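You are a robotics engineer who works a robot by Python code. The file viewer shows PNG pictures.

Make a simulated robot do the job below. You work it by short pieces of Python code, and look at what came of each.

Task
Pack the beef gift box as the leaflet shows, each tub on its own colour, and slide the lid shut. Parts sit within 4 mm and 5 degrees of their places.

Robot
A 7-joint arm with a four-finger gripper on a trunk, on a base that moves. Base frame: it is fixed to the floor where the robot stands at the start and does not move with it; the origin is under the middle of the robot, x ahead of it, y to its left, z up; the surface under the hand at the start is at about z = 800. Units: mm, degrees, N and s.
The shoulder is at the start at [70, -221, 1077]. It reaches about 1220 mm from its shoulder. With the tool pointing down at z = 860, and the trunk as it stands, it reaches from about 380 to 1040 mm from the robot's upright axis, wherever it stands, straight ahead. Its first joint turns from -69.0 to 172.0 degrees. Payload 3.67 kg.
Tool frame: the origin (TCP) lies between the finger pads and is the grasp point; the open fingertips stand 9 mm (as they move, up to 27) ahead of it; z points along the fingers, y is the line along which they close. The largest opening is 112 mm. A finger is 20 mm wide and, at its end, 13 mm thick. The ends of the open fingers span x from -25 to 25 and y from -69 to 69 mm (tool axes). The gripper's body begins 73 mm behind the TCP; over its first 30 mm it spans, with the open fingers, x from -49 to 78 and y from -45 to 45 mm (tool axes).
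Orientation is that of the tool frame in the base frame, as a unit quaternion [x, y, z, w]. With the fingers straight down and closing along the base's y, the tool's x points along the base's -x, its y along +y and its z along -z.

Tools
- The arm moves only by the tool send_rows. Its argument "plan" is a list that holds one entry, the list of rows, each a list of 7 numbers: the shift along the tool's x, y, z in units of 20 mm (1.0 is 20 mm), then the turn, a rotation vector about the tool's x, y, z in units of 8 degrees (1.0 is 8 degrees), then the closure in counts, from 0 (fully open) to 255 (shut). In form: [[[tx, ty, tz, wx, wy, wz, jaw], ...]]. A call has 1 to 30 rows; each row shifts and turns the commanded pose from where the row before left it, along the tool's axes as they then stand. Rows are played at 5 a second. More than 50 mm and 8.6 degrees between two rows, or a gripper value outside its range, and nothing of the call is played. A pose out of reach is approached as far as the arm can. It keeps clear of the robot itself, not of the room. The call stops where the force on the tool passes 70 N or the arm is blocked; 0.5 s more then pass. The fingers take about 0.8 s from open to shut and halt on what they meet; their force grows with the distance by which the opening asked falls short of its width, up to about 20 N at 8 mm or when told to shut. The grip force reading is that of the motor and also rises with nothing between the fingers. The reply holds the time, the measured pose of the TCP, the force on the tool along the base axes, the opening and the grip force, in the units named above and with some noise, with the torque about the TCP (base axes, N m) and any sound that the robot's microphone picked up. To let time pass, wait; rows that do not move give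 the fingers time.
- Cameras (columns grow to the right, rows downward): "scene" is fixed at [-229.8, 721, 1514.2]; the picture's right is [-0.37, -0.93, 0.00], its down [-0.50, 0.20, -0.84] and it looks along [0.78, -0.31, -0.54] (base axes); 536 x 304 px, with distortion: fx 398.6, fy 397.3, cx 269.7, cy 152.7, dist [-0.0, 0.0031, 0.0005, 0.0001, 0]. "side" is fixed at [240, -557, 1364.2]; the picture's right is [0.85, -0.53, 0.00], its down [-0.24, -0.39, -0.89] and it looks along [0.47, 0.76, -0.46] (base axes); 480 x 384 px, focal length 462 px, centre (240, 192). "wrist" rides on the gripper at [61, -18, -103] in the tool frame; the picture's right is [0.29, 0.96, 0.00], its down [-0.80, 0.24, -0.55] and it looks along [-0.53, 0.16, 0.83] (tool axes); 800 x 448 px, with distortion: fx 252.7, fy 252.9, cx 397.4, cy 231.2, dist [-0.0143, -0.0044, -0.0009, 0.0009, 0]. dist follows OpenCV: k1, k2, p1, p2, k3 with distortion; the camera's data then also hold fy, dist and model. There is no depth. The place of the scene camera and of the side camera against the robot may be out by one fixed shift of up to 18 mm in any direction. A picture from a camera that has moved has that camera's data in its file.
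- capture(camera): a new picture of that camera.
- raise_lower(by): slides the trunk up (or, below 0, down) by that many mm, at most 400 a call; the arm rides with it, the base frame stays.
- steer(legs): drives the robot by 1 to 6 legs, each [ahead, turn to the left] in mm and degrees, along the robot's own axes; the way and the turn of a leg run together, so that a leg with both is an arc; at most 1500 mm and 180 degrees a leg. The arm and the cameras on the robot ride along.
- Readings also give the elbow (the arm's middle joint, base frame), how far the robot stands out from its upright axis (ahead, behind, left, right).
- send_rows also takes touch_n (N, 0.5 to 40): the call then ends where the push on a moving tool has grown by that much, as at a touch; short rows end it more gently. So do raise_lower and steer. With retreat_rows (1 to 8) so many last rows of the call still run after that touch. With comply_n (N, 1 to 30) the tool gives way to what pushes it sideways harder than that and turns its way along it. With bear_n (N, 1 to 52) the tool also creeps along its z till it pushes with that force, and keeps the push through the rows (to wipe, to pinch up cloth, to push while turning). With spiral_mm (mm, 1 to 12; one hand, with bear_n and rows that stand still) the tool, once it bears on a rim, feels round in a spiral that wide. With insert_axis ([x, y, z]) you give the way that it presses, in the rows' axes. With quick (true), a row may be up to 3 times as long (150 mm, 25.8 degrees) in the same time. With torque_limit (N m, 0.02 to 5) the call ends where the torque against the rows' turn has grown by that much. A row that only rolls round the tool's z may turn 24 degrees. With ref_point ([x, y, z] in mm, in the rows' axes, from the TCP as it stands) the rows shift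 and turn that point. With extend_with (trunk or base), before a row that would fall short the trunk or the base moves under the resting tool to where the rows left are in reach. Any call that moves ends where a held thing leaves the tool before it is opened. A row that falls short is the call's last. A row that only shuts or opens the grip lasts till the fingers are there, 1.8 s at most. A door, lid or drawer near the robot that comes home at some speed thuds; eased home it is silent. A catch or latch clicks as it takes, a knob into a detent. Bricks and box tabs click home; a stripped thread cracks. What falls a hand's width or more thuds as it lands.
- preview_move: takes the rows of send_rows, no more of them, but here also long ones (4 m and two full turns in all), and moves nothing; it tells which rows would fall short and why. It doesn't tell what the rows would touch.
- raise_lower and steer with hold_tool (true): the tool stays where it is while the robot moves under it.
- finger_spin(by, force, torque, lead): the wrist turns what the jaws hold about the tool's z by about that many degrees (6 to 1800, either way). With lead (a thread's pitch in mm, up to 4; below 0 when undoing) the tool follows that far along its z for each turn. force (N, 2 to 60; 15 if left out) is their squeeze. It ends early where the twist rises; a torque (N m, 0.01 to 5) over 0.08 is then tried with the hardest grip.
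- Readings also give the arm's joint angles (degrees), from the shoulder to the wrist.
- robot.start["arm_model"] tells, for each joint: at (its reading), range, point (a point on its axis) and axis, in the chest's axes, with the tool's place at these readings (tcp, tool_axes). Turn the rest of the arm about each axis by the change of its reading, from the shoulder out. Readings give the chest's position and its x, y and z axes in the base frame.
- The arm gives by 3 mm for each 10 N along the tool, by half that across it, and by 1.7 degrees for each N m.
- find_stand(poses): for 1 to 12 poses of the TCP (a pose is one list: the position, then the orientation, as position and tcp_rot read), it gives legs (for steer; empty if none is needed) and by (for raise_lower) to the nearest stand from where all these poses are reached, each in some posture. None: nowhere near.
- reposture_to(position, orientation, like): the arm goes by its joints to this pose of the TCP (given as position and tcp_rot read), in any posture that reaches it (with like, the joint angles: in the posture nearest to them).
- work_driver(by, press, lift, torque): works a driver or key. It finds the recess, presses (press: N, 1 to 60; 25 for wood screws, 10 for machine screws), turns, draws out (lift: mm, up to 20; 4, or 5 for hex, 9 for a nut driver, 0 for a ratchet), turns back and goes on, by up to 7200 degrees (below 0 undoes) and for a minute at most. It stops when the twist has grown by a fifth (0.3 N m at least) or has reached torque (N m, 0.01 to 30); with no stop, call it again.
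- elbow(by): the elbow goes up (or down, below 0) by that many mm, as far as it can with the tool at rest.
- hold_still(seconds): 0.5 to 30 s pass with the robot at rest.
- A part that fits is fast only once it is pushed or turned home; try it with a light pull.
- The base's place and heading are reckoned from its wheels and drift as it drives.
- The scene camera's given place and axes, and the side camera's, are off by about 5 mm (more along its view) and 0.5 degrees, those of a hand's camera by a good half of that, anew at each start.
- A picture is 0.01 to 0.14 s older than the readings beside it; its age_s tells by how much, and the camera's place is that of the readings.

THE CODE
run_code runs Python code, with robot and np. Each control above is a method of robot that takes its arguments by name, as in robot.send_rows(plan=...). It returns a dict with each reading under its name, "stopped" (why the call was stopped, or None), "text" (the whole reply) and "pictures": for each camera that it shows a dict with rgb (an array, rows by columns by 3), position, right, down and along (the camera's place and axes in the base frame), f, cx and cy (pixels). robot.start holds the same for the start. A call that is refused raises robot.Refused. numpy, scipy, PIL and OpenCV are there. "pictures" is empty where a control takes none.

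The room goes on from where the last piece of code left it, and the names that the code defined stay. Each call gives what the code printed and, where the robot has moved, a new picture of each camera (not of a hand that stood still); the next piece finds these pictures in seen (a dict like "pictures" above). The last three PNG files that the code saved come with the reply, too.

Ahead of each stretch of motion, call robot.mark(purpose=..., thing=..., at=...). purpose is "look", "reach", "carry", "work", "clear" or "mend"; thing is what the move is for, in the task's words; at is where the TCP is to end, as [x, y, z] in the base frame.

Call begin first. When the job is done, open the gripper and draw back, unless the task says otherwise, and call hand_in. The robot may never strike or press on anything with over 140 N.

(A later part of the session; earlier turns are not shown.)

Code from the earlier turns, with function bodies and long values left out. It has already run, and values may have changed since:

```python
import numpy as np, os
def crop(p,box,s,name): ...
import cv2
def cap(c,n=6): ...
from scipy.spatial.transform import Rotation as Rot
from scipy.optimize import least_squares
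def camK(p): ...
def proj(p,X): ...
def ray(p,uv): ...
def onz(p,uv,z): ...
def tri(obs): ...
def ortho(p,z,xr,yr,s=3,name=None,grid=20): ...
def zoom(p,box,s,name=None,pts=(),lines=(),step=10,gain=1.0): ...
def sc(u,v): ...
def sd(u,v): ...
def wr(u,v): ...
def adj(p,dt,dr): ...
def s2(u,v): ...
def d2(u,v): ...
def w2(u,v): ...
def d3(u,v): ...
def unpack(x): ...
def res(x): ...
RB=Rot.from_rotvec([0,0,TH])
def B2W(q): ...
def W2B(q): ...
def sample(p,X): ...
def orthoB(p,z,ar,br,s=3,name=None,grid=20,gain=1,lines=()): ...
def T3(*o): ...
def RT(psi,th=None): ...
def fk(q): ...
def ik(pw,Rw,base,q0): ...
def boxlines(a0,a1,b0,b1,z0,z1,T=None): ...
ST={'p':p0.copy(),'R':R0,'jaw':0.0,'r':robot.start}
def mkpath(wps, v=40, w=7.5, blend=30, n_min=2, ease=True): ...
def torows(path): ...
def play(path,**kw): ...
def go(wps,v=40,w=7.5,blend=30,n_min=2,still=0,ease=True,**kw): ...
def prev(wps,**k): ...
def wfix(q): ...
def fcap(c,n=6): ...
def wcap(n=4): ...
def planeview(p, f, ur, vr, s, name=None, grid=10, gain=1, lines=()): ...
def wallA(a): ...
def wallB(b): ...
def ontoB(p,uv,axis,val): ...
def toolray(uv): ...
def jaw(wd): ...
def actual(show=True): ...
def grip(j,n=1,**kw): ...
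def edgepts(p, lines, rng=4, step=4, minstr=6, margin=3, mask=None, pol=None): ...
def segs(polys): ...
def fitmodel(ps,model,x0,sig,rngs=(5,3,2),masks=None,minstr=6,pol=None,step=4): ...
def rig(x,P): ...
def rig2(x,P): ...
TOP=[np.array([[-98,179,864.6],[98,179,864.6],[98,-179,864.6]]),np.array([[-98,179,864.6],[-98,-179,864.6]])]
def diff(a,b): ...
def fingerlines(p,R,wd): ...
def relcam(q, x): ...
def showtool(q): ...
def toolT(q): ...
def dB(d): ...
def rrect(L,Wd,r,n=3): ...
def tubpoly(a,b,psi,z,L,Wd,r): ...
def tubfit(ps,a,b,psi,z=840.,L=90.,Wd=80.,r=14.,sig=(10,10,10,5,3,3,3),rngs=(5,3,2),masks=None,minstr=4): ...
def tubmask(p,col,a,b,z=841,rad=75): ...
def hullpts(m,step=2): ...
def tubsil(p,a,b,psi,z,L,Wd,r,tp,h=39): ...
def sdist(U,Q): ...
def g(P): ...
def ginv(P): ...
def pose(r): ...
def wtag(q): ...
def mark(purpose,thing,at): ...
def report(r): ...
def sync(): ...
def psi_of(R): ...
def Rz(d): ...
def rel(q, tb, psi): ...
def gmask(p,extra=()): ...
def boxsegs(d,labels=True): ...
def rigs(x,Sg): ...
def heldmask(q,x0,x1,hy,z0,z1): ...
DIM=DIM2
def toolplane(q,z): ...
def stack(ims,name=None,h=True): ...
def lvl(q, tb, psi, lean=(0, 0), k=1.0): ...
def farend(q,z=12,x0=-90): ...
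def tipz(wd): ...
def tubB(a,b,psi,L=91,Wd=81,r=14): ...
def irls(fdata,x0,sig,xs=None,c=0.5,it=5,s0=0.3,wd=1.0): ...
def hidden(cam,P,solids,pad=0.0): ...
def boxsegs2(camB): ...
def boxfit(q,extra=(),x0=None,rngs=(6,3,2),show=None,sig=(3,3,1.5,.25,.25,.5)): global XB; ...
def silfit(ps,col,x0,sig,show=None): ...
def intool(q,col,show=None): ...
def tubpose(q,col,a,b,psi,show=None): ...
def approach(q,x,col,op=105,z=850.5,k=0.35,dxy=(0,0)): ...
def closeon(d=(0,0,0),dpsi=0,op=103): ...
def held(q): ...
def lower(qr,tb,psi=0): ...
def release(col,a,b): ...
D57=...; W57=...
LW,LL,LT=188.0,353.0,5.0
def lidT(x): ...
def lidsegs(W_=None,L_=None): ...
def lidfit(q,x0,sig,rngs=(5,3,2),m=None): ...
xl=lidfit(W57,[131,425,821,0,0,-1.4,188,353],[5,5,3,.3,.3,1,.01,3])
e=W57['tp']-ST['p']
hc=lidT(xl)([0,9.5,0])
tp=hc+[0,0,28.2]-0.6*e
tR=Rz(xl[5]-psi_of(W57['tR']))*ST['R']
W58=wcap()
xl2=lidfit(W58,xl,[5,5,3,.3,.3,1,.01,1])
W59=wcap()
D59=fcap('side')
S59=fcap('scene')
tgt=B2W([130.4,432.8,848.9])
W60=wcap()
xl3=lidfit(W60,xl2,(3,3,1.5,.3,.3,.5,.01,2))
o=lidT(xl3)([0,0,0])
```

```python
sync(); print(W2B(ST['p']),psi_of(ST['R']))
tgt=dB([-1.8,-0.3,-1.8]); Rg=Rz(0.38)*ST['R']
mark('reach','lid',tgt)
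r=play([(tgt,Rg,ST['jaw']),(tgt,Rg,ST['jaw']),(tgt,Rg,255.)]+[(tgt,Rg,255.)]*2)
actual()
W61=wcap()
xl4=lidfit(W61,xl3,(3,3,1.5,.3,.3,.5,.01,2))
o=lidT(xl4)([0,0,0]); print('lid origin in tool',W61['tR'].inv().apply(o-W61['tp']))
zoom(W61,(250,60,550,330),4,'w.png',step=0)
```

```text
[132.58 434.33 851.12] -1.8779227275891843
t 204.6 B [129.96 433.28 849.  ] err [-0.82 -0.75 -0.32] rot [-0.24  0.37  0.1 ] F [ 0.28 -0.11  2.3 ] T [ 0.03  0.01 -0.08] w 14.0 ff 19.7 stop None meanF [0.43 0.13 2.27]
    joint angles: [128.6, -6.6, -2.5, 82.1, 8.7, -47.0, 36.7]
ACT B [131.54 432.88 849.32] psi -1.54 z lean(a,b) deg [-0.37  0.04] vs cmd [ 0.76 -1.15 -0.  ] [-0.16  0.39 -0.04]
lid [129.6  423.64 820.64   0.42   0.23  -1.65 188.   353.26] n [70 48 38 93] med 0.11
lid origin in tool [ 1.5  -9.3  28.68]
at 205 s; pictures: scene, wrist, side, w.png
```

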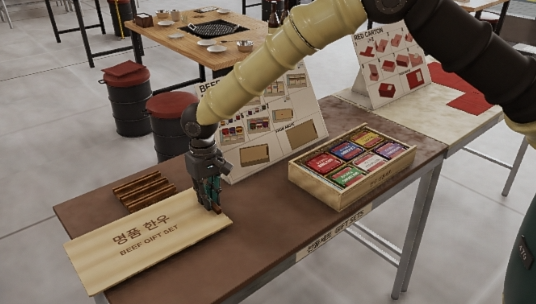

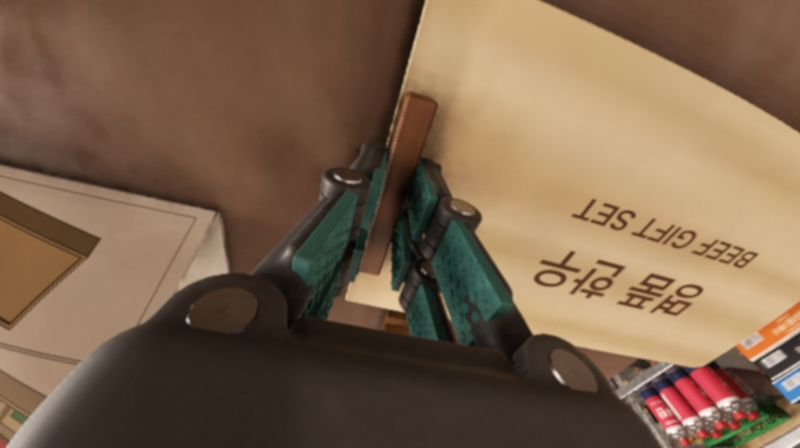

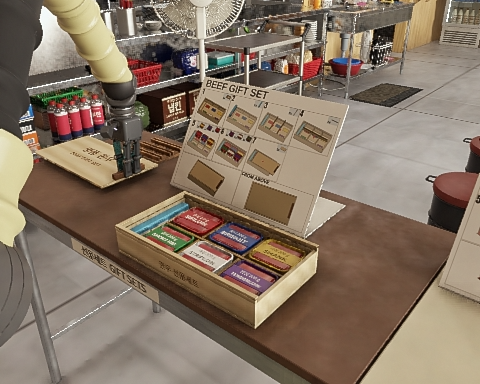

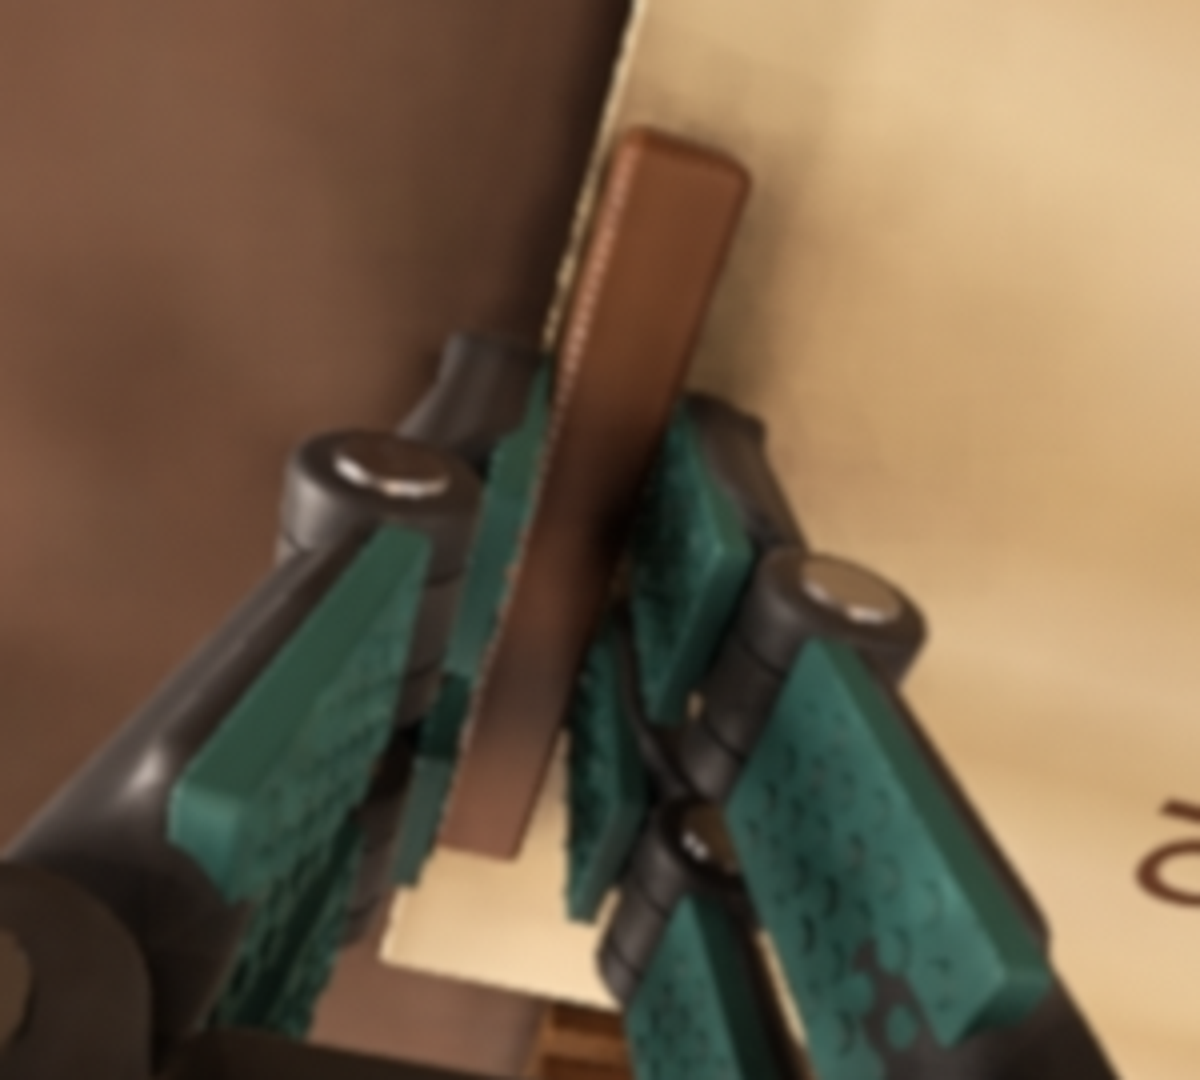

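```python
wps=[(B2W([120,433,880]),RT(-1.5),255),(B2W([20,420,925]),RT(-1),255),(B2W([10,-530,925]),RT(0),255),(B2W([10,-530,885]),RT(0),255),(B2W([0,-168,885]),RT(0),255)]
path=mkpath(wps,v=150,w=7,blend=10,ease=False)
print(len(path)); pv=robot.preview_move(plan=[torows(path)]); print(pv['text'])
tgt=dB([-6,0,24]); mark('carry','lid',tgt)
r=go([(dB([0,0,10]),ST['R'],255),(tgt,ST['R'],255)],v=7,blend=4,still=2)
W62=wcap(); actual()
zoom(W62,(0,0,800,448),2,'w.png',step=0)
```

```text
10
every row is in reach
t 206.3 B [123.47 433.05 871.8 ] err [-1.32 -0.98 -1.52] rot [-0.08 -0.01  0.22] F [-0.   -0.85 -0.9 ] T [-0.2   0.02  0.01] w 14.0 ff 20.8 stop None meanF [-0.5  -0.42 -1.18]
    joint angles: [130.8, -7.0, -2.3, 83.2, 8.7, -47.8, 36.8]
ACT B [123.65 433.73 872.14] psi -1.38 z lean(a,b) deg [ 0.04 -0.01] vs cmd [-1.13 -0.3  -1.18] [-0.21 -0.02  0.11]
at 206 s; pictures: scene, wrist, side, w.png
```

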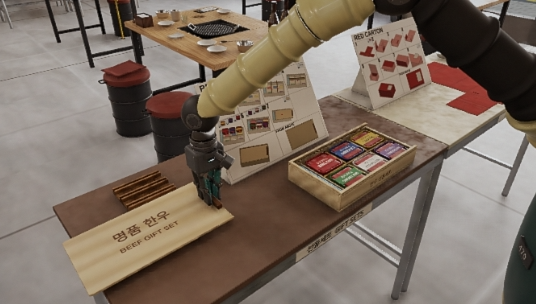

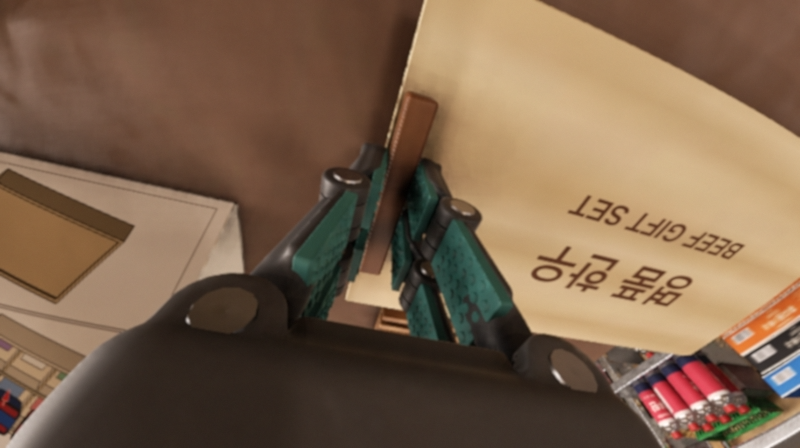

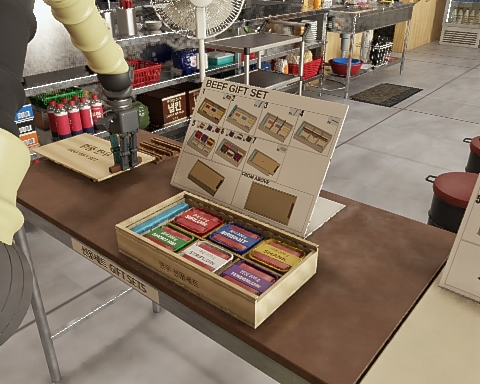

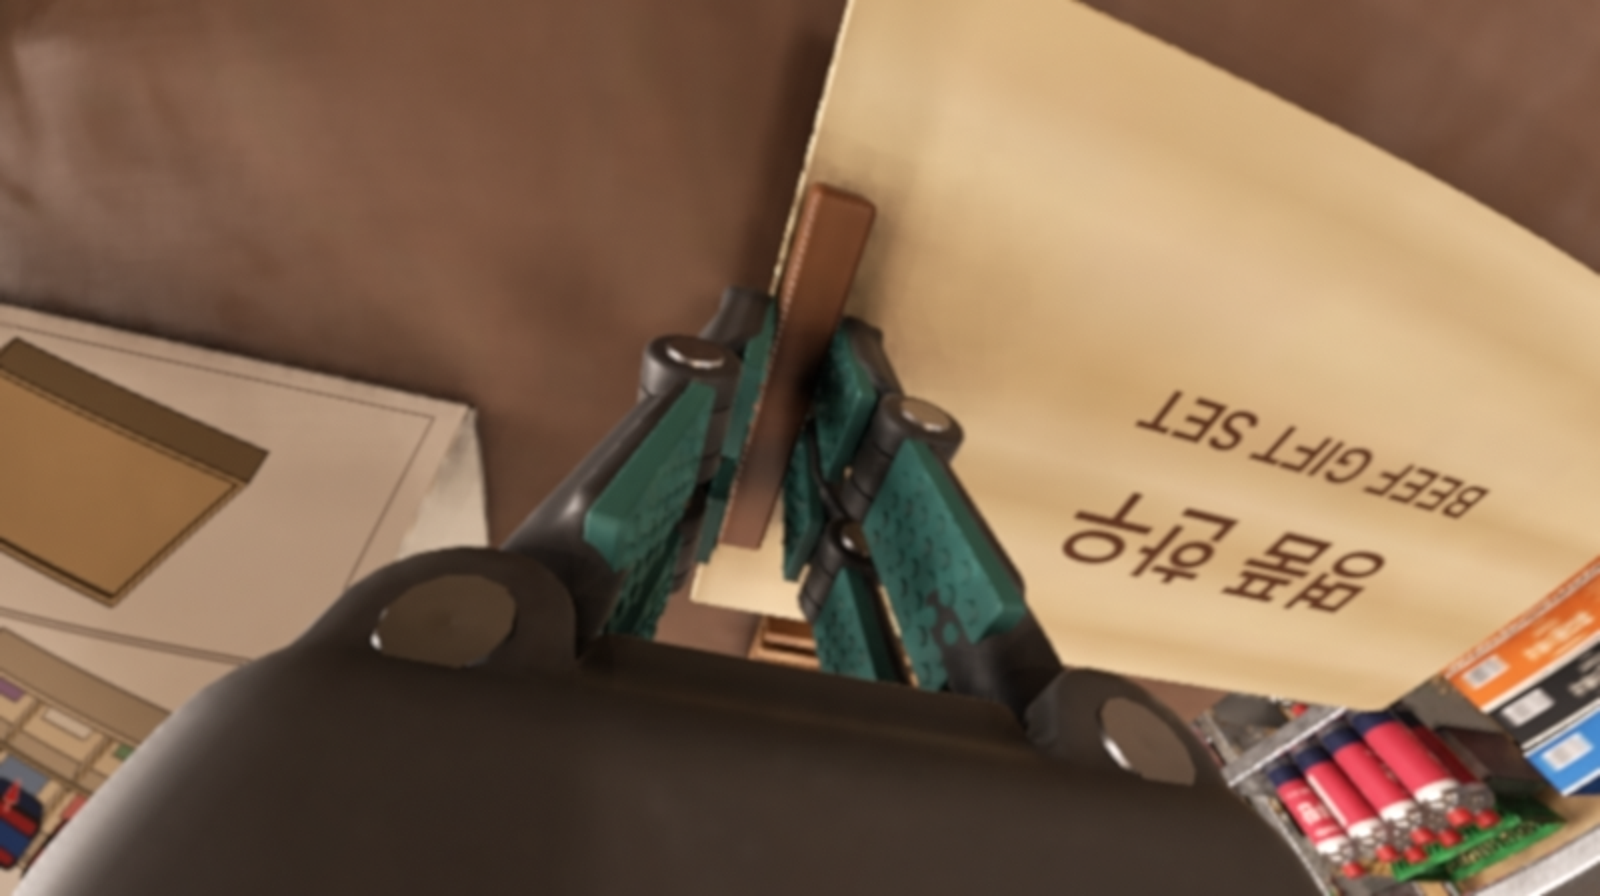

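```python
x0=xl4.copy(); x0[:3]+=W2B(W62['tp'])-W2B(W61['tp']); x0[3]=-2.2
xl5=lidfit(W62,x0,(3,3,2,2,.5,.5,.01,.3),rngs=(10,6,3,2))
def lidrel(q,x):
    T=lidT(x); o=T([0,0,0]); e=T([0,x[7],0]); 
    print('origin in tool',q['tR'].inv().apply(o-q['tp']),'tip mid in tool',q['tR'].inv().apply(e-q['tp']),'tip B',W2B(e))
lidrel(W62,xl5)
zoom(W62,(0,0,800,448),2,'w.png',step=0,lines=lidT(xl5)(lidsegs(*xl5[6:8]).reshape(-1,3)).reshape(-1,2,3))
W63=wcap(); xl6=lidfit(W63,xl5,(3,3,2,2,.5,.5,.01,.3)); lidrel(W63,xl6)
S63=fcap('scene'); zoom(S63,(40,150,260,304),6,'s.png',step=0,lines=lidT(xl6)(lidsegs(*xl6[6:8]).reshape(-1,3)).reshape(-1,2,3))
```

```text
lid [121.78 424.18 843.39  -1.72  -0.36  -1.39 188.   353.18] n [73 51 44 94] med 0.14
origin in tool [ 1.65 -9.59 28.75] tip mid in tool [  1.58 343.43  39.29] tip B [130.39 777.09 832.8 ]
lid [121.75 424.18 843.34  -1.71  -0.41  -1.39 188.   353.12] n [74 50 44 94] med 0.15
origin in tool [ 1.68 -9.59 28.8 ] tip mid in tool [  1.61 343.37  39.29] tip B [130.36 777.04 832.8 ]
at 206 s; pictures: w.png, s.png
```

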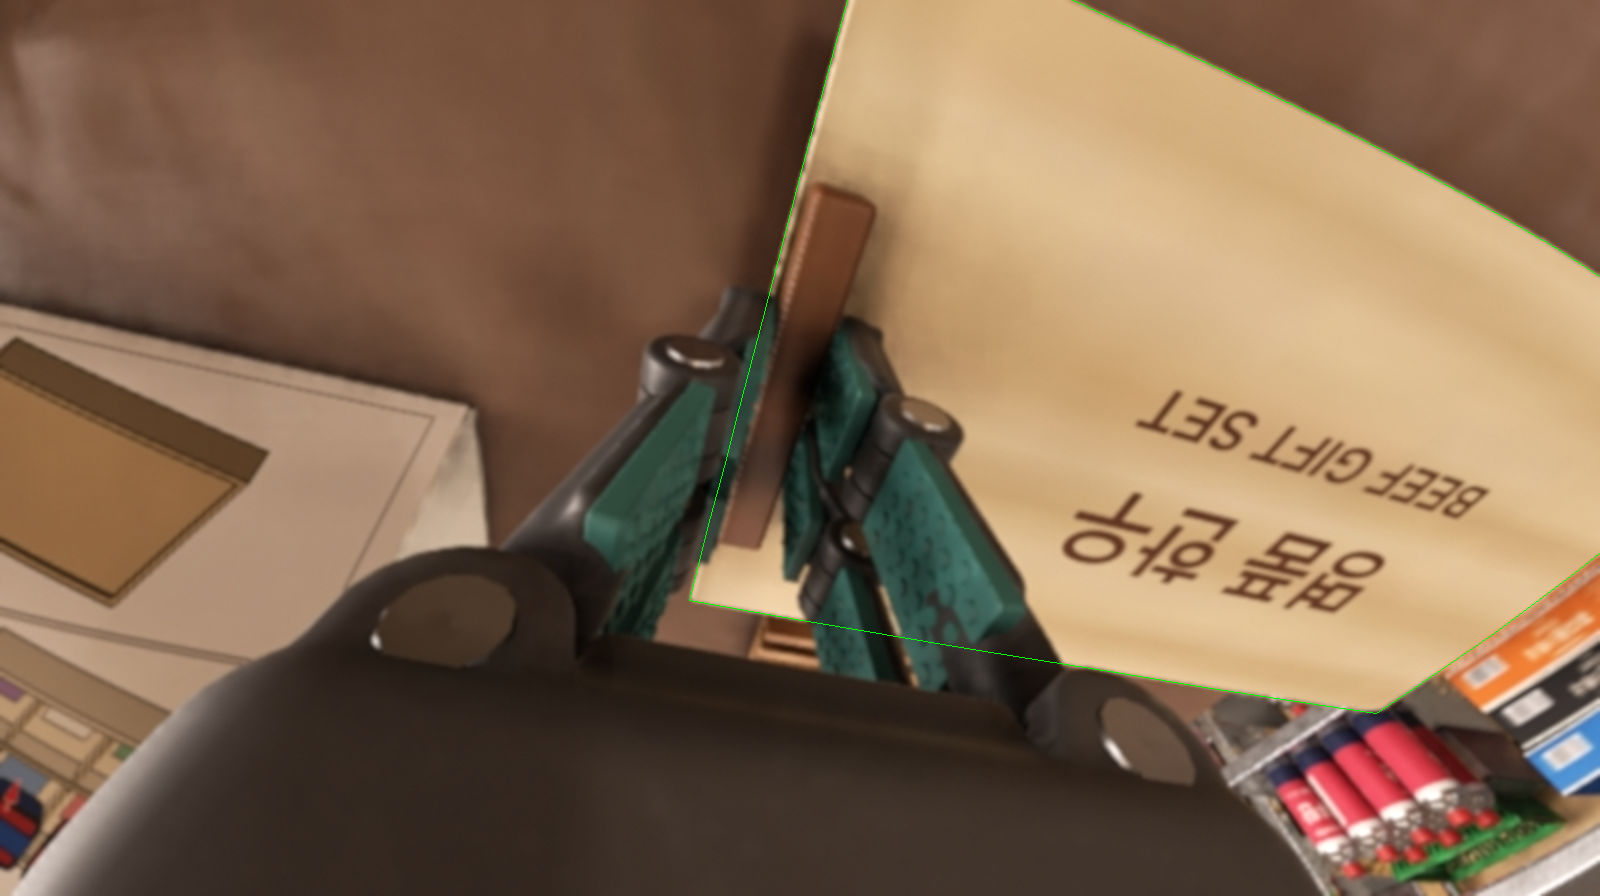

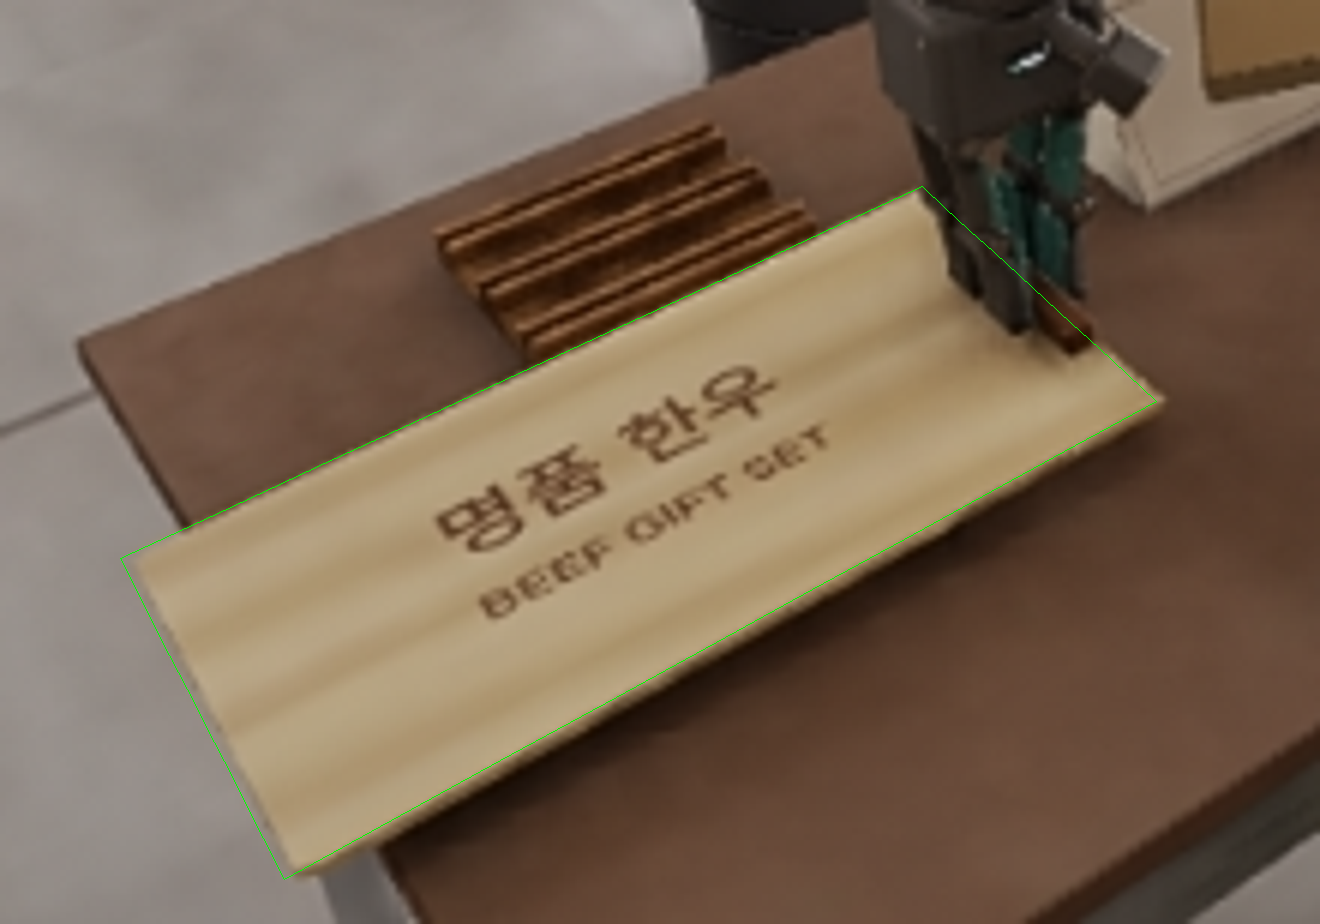

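```python
# reference: lid lying level in W60
xr=xl3.copy(); xr[3:5]=0
xr=lidfit(W60,xr,(3,3,2,.001,.001,.5,.01,3))
def lidR(x): return Rot.from_rotvec([0,0,np.radians(x[5])])*Rot.from_rotvec(np.radians([x[3],x[4],0]))
def onlid(q,x,uv):
    t,v=ray(q,uv); R=lidR(x); t=R.inv().apply(W2B(t)-x[:3]); v=R.inv().apply(RB.inv().apply(v)); return t-v*t[2]/v[2]
Ls=lidsegs(*xr[6:8]); m=gmask(W60)
E=edgepts(W60,lidT(xr)(Ls.reshape(-1,3)).reshape(-1,2,3),3,step=3,minstr=5,mask=m)
LE=[]
for k in range(4):
    P=np.array([onlid(W60,xr,e[2]) for e in E if e[0]==k]); ax=1 if k%2==0 else 0
    c=np.polyfit(P[:,1-ax],P[:,ax],1)
    for it in range(3):
        res=P[:,ax]-np.polyval(c,P[:,1-ax]); ok=abs(res)<2.5*np.median(abs(res))+.05; c=np.polyfit(P[ok,1-ax],P[ok,ax],1)
    lo,hi=P[ok,1-ax].min(),P[ok,1-ax].max(); A=np.zeros((2,3)); A[:,1-ax]=[lo,hi]; A[:,ax]=np.polyval(c,[lo,hi]); LE.append(A); print(k,A.tolist(),np.std(res[ok]).round(2))
LE=np.array(LE)
# print texture points
gimg=lambda q:cv2.GaussianBlur(q['rgb'].astype(np.float32).mean(2),(0,0),0.7)
def samp(I,uv): return cv2.remap(I,(uv[:,0]-.5).astype(np.float32)[None],(uv[:,1]-.5).astype(np.float32)[None],cv2.INTER_CUBIC)[0].astype(float)
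from scipy.ndimage import map_coordinates
def samp(I,uv): return map_coordinates(I,[uv[:,1]-.5,uv[:,0]-.5],order=1,mode='nearest')
I0=gimg(W60); gy,gx=np.gradient(I0); mm=np.zeros_like(I0,np.uint8)
cv2.fillConvexPoly(mm,np.array([[560,185],[765,235],[720,320],[525,290]]),1)
vv,uu=np.nonzero((np.hypot(gx,gy)>3)&(mm>0)); uv0=np.c_[uu,vv]+.5
TP=np.array([onlid(W60,xr,u) for u in uv0]); TV=samp(I0,uv0); print(len(TP))
def lidtrack(q,x0,sig=(3,3,3,2,2,2),rngs=(4,2,2),edges=(0,1,2,3),m=None):
    x=np.array(x0[:6],float); x00=x.copy(); I=gimg(q); m=gmask(q) if m is None else m; LE_=LE[list(edges)]
    for rng in rngs:
        f=lambda x:lidT(x)(LE_.reshape(-1,3)).reshape(-1,2,3)
        E=edgepts(q,f(x),rng,step=3,minstr=5,mask=m); i,fr,uv,n=[np.array([e[j] for e in E]) for j in range(4)]
        def res(x):
            L=f(x); r1=((proj(q,L[i,0]+fr[:,None]*(L[i,1]-L[i,0]))-uv)*n).sum(1)
            v=samp(I,proj(q,lidT(x)(TP))); v=(v-v.mean())/v.std()*TV.std()+TV.mean()
            return np.r_[r1,(v-TV)/15*.35]
        x=least_squares(lambda x:np.r_[(x-x00)/sig*.2,res(x)],x,loss='soft_l1',f_scale=.3,diff_step=None,x_scale=[1,1,1,.3,.3,.3]).x
    rr=res(x); print('lidtrack',x,'edge med',np.median(abs(rr[:len(i)])).round(2),'tex',np.std(rr[len(i):]).round(3)); return np.r_[x,xr[6:8]]
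def intool(q,x):
    R=q['tR'].inv()*RB*lidR(x); o=q['tR'].inv().apply(lidT(x)([0,0,0])-q['tp'])
    e=np.degrees((RT(0).inv()*RB).apply([0,0,0])); d=np.degrees(((RB.inv()*RT(0))*R).as_rotvec())
    print('  in tool o',o,'pitch,roll,yaw vs tool',d); return o,R
for q,x in ((W60,xr),(W59,xr),(W61,xl4),(W62,xl5),(W63,xl6)):
    y=lidtrack(q,x); LT=intool(q,y)
xl7=y
```

```text
lid [129.9  424.03 820.83  -0.     0.    -1.52 188.   354.16] n [92 56 39 90] med 0.17
0 [[-77.76430736586954, 0.0653302126467713, 0.0], [90.64695456318799, -0.24449294312516048, 0.0]] 0.11
1 [[94.2505724336378, 2.2342420999625907, 0.0], [93.65190926115449, 342.72824079794185, 0.0]] 0.15
2 [[-0.0011135447299750467, 355.21895717138625, 0.0], [90.21587185763124, 352.4450036420766, 0.0]] 0.46
3 [[-93.98669008451158, 52.262640839736655, 0.0], [-94.01984936728614, 199.52464490802953, 0.0]] 0.03
9006
lidtrack [129.89 424.04 820.83   0.     0.    -1.52] edge med 0.1 tex 0.001
  in tool o [ 2.44 -9.91 30.08] pitch,roll,yaw vs tool [-0.17 -0.02  0.37]
lidtrack [129.89 423.98 820.76   0.     0.    -1.52] edge med 0.12 tex 0.031
  in tool o [ 2.24 -9.86 30.51] pitch,roll,yaw vs tool [-0.15 -0.05  0.38]
lidtrack [129.44 423.59 820.4    0.47   0.08  -1.67] edge med 0.12 tex 0.044
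  in tool o [ 1.66 -9.36 28.92] pitch,roll,yaw vs tool [ 0.44 -0.29 -0.12]
lidtrack [121.77 424.21 843.44  -1.68  -0.34  -1.41] edge med 0.19 tex 0.053
  in tool o [ 1.67 -9.56 28.7 ] pitch,roll,yaw vs tool [-1.67 -0.3  -0.02]
lidtrack [121.76 424.21 843.43  -1.67  -0.35  -1.41] edge med 0.2 tex 0.053
  in tool o [ 1.68 -9.56 28.7 ] pitch,roll,yaw vs tool [-1.67 -0.31 -0.03]
at 206 s; pictures: none, as the robot has not moved
```

```python
LLEN=353.5; HW=94.
def lid2tool(corner,yaw,pitch,roll,LT=LT,pt=(-HW,LLEN,0)):
    R=RB*lidR([0,0,0,pitch,roll,yaw]); o=corner-R.apply(pt); Rt=R*LT[1].inv(); return o-Rt.apply(LT[0]),Rt
XB0=np.array([-1,1.8,0,0,0,.5])
pe,Re=lid2tool(rig(XB0,[-86,-168,877]),-4.5,-0.7,0.1)
print(W2B(pe),psi_of(Re),np.degrees(RB.inv().apply((Re*RT(psi_of(Re)).inv()).as_rotvec())))
Rp=lambda d:Rot.from_rotvec(RB.apply([np.radians(d),0,0]))
wps=[(B2W([85,425,915]),Rp(1.7)*RT(-1.4),255),(B2W([25,340,935]),Rp(1.7)*RT(-1.6),255),(B2W([-12,-330,935]),Rp(1.7)*RT(-3.8),255),(pe,Re,255)]
path=mkpath(wps,v=40,blend=35); print(len(path))
for p,R,j in path[:8]+path[-7:]:
    c=[W2B(p+R.apply(LT[0]+LT[1].apply(v))) for v in([HW,0,-5],[HW,LLEN,-5],[-HW,LLEN,-5])]; print(W2B(p).round(),np.round(c).tolist())
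print(robot.preview_move(plan=[torows(path)])['text'])
```

```text
[ -16.97 -517.81  910.  ] -4.481743968757715 [1.   0.33 0.  ]
28
[113. 431. 886.] [[205.0, 420.0, 853.0], [214.0, 773.0, 846.0], [26.0, 778.0, 845.0]]
[ 91. 423. 907.] [[183.0, 411.0, 873.0], [192.0, 765.0, 871.0], [4.0, 770.0, 870.0]]
[ 67. 400. 921.] [[159.0, 389.0, 887.0], [169.0, 742.0, 887.0], [-19.0, 747.0, 887.0]]
[ 45. 369. 928.] [[137.0, 357.0, 895.0], [147.0, 711.0, 895.0], [-41.0, 716.0, 894.0]]
[ 29. 335. 934.] [[121.0, 324.0, 900.0], [131.0, 677.0, 900.0], [-57.0, 683.0, 899.0]]
[ 23. 298. 935.] [[115.0, 286.0, 901.0], [126.0, 640.0, 902.0], [-62.0, 645.0, 901.0]]
[ 21. 259. 935.] [[113.0, 247.0, 901.0], [124.0, 600.0, 902.0], [-64.0, 607.0, 901.0]]
[ 18. 220. 935.] [[110.0, 208.0, 901.0], [123.0, 561.0, 902.0], [-65.0, 568.0, 901.0]]
[ -12. -325.  934.] [[80.0, -339.0, 901.0], [103.0, 13.0, 901.0], [-84.0, 26.0, 900.0]]
[ -13. -363.  931.] [[79.0, -378.0, 897.0], [103.0, -26.0, 896.0], [-85.0, -13.0, 896.0]]
[ -14. -402.  925.] [[77.0, -417.0, 892.0], [103.0, -65.0, 890.0], [-85.0, -51.0, 890.0]]
[ -15. -441.  920.] [[76.0, -456.0, 886.0], [102.0, -104.0, 884.0], [-85.0, -90.0, 884.0]]
[ -16. -479.  915.] [[75.0, -495.0, 881.0], [102.0, -143.0, 878.0], [-85.0, -128.0, 878.0]]
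[ -17. -506.  912.] [[74.0, -522.0, 878.0], [102.0, -170.0, 874.0], [-85.0, -155.0, 874.0]]
[ -17. -518.  910.] [[74.0, -534.0, 876.0], [102.0, -182.0, 872.0], [-86.0, -167.0, 872.0]]
every row is in reach
at 206 s; pictures: scene, wrist, side
```

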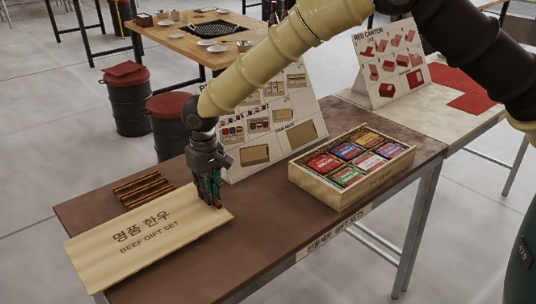

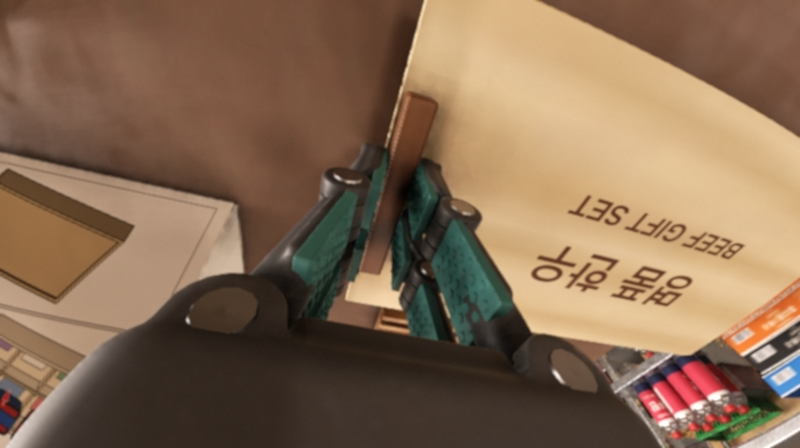

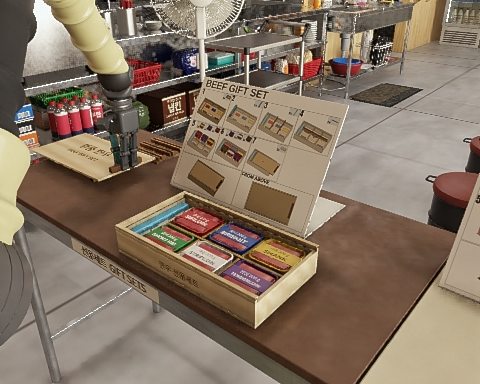

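```python
pe,Re=lid2tool(rig(XB0,[-86,-168,889]),-4.5,-0.7,0.1)
wps[-1]=(pe,Re,255); mark('carry','lid',pe)
r=go(wps,v=40,blend=35,still=2)
W64=wcap(); D64=fcap('side'); S64=fcap('scene'); actual()
def lidpred(q,LT=None):
    LT=LT or globals()['LT']; R=RB.inv()*q['tR']*LT[1]; o=W2B(q['tp']+q['tR'].apply(LT[0])); y=R.apply([0,1,0]); yaw=np.degrees(np.arctan2(-y[0],y[1]))
    e=np.degrees((Rz(yaw).inv()*R).as_rotvec()); return np.r_[o,e[:2],yaw,188,LLEN]
xl8=lidtrack(W64,lidpred(W64),rngs=(6,3,2)); LT2=intool(W64,xl8)
zoom(W64,(0,0,800,448),2,'w.png',step=0,lines=lidT(xl8)(lidsegs(188,LLEN).reshape(-1,3)).reshape(-1,2,3))
zoom(D64,(100,150,480,384),4,'d.png',step=0)
```

```text
t 212.5 B [ -14.47 -519.6   923.2 ] err [ 2.5 -1.8  1.2] rot [-0.2   0.07  0.41] F [ 0.19 -0.07 -1.5 ] T [-0.24 -0.01  0.01] w 14.2 ff 19.8 stop None meanF [ 0.   -0.19 -1.5 ]
    joint angles: [155.6, 28.6, -82.3, 110.2, 30.9, -43.5, -64.9]
ACT B [ -12.51 -520.1   923.33] psi -4.16 z lean(a,b) deg [-0.4   0.67] vs cmd [ 4.45 -2.29  1.33] [-0.33  0.06  0.32]
lidtrack [ -14.62 -528.38  892.96   -1.17    0.11   -4.14] edge med 0.86 tex 0.127
  in tool o [ 1.27 -8.75 30.29] pitch,roll,yaw vs tool [-1.81 -0.33  0.01]
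at 212 s; pictures: scene, wrist, side, w.png, d.png
```

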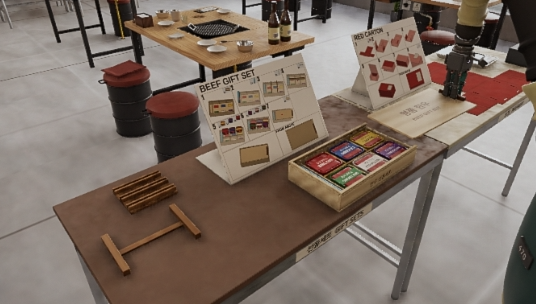

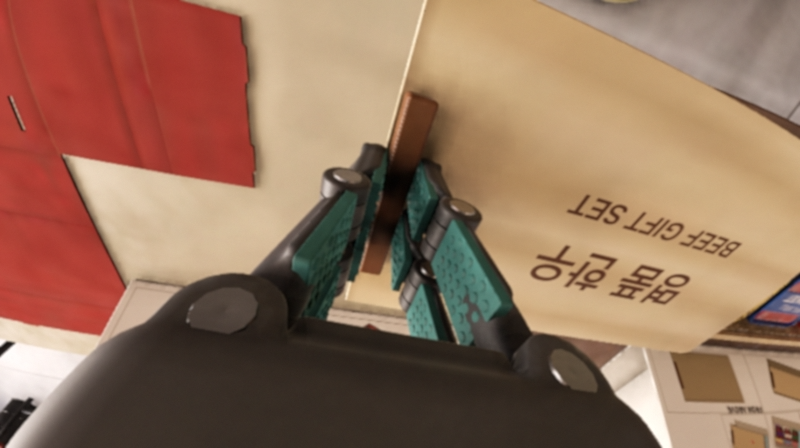

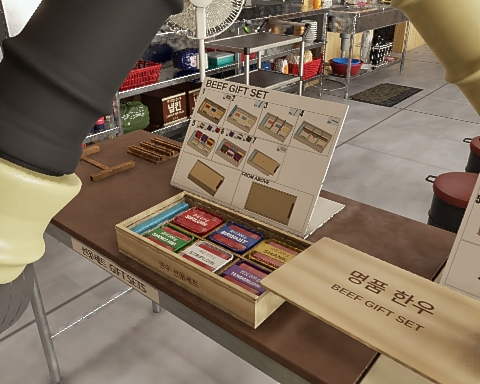

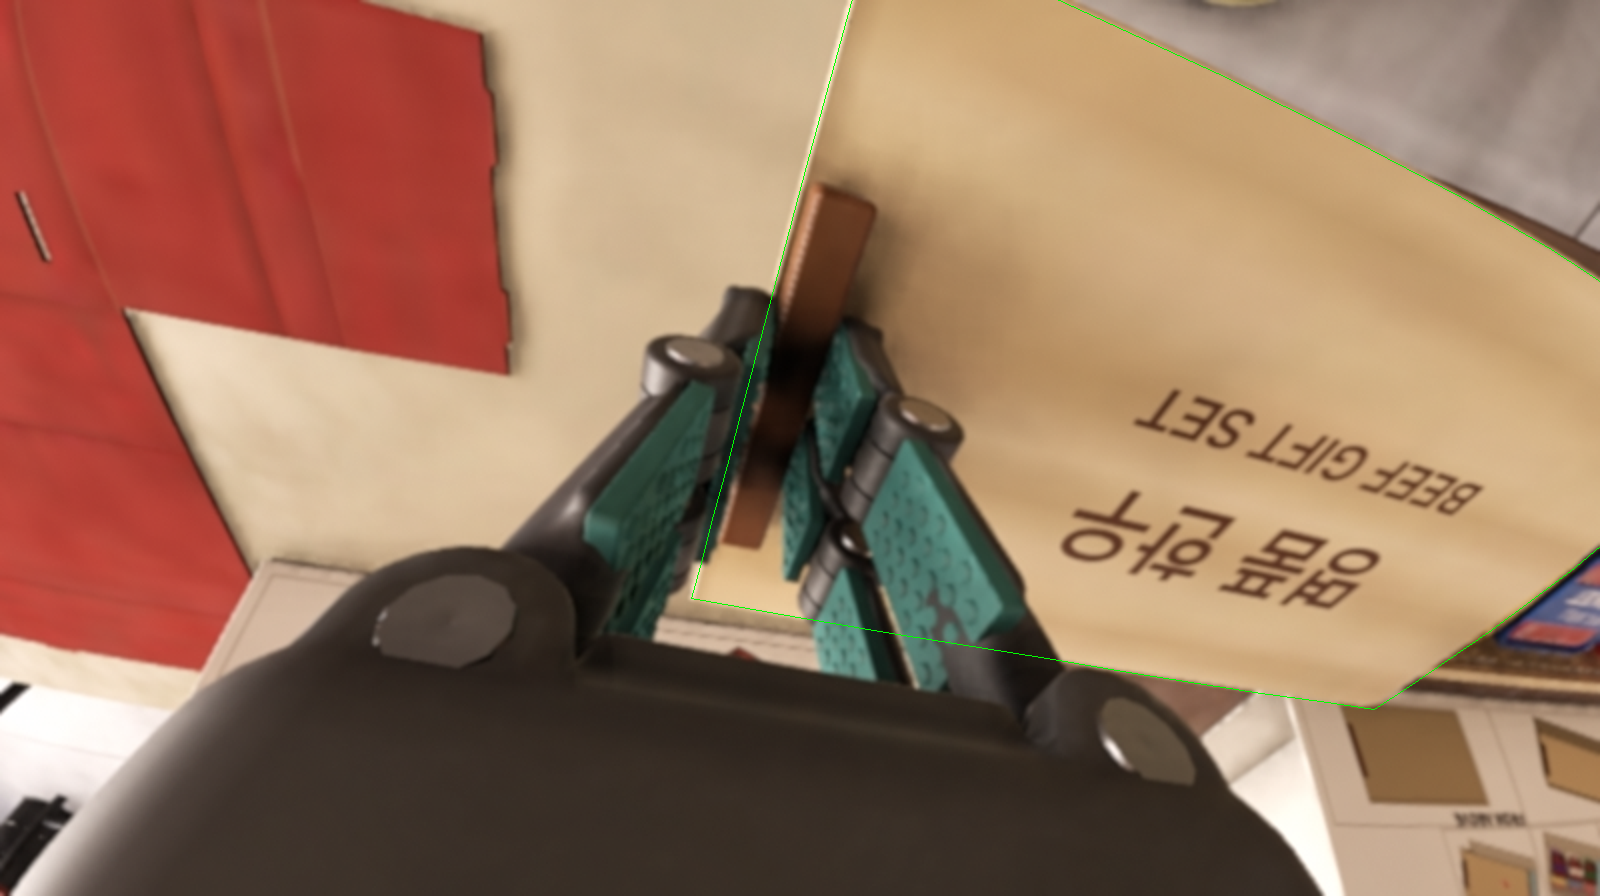

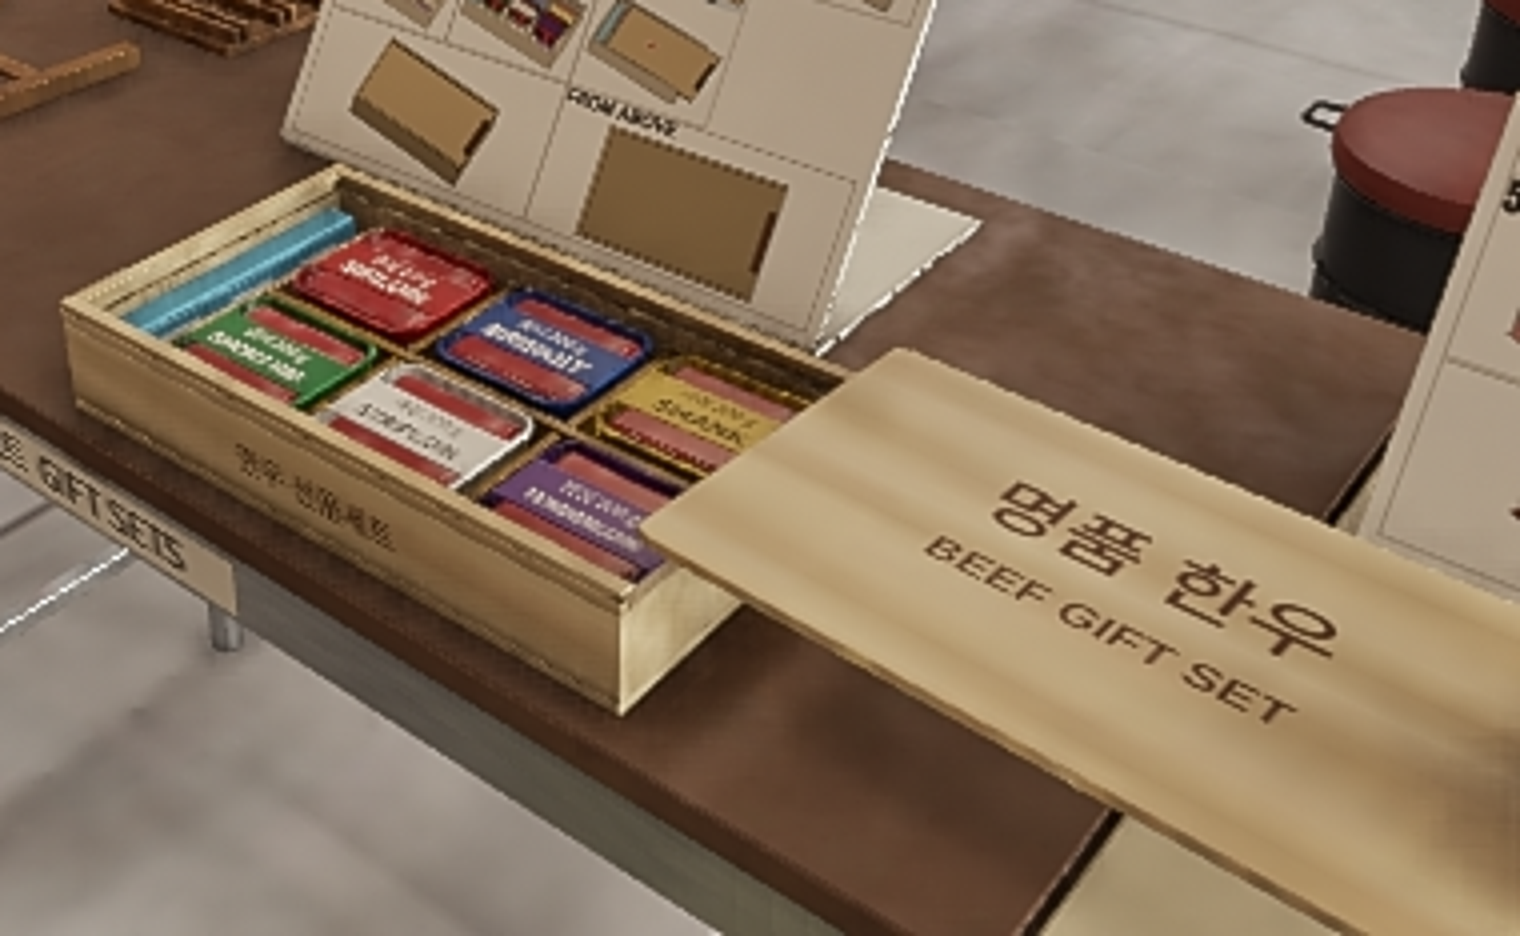

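```python
print(DIM); print(TOP)
BL=lambda x:[rig(x,L) for L in ([[-97.9,-177.8,865.3],[-97.9,177.8,865.3],[97.9,177.8,865.3],[97.9,-177.8,865.3],[89.7,-177.8,865.3],[89.7,169.8,865.3],[-89.7,169.8,865.3],[-89.7,-177.8,865.3],[-97.9,-177.8,865.3],[-97.9,-177.8,802],[97.9,-177.8,802],[97.9,-177.8,865.3]],[[-97.9,-177.8,802],[-97.9,177.8,802],[-97.9,177.8,865.3]],[[-94,-177.8,852.8],[94,-177.8,852.8]],[[-94,-169.8,852.8],[94,-169.8,852.8]])]
xf=np.array([-4,.8,0,0,0,.5])
y=xl8.copy(); y[:2]+=[-3,-1]
LLn=lambda y:list(lidT(y)(lidsegs(188,LLEN).reshape(-1,3)).reshape(-1,2,3))
zoom(D64,(230,220,360,340),9,'d.png',step=0,lines=BL(xf)+LLn(y))
zoom(S64,(330,80,480,190),9,'s.png',step=0,lines=BL(xf)+LLn(y))
stack([zoom(D57,(240,280,280,320),18,step=0),zoom(D57,(295,230,335,270),18,step=0)],'e.png')
```

```text
{'la': np.float64(46.247104498282596), 'lb': np.float64(-18.22220485633263), 'pitch': np.float64(102.65382016863612), 'hw': np.float64(17.743291996622588), 'hl': np.float64(31.662952180639056), 'Ao': np.float64(97.90388154413131), 'Ai': np.float64(89.6744697497532), 'Bo': np.float64(177.83371161845508), 'Bi': np.float64(169.85020052977035), 'Zt': np.float64(865.3165717787849), 'Zg': np.float64(852.828497702347)}
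[array([[ -98. ,  179. ,  864.6],
       [  98. ,  179. ,  864.6],
       [  98. , -179. ,  864.6]]), array([[ -98. ,  179. ,  864.6],
       [ -98. , -179. ,  864.6]])]
at 212 s; pictures: d.png, s.png, e.png
```

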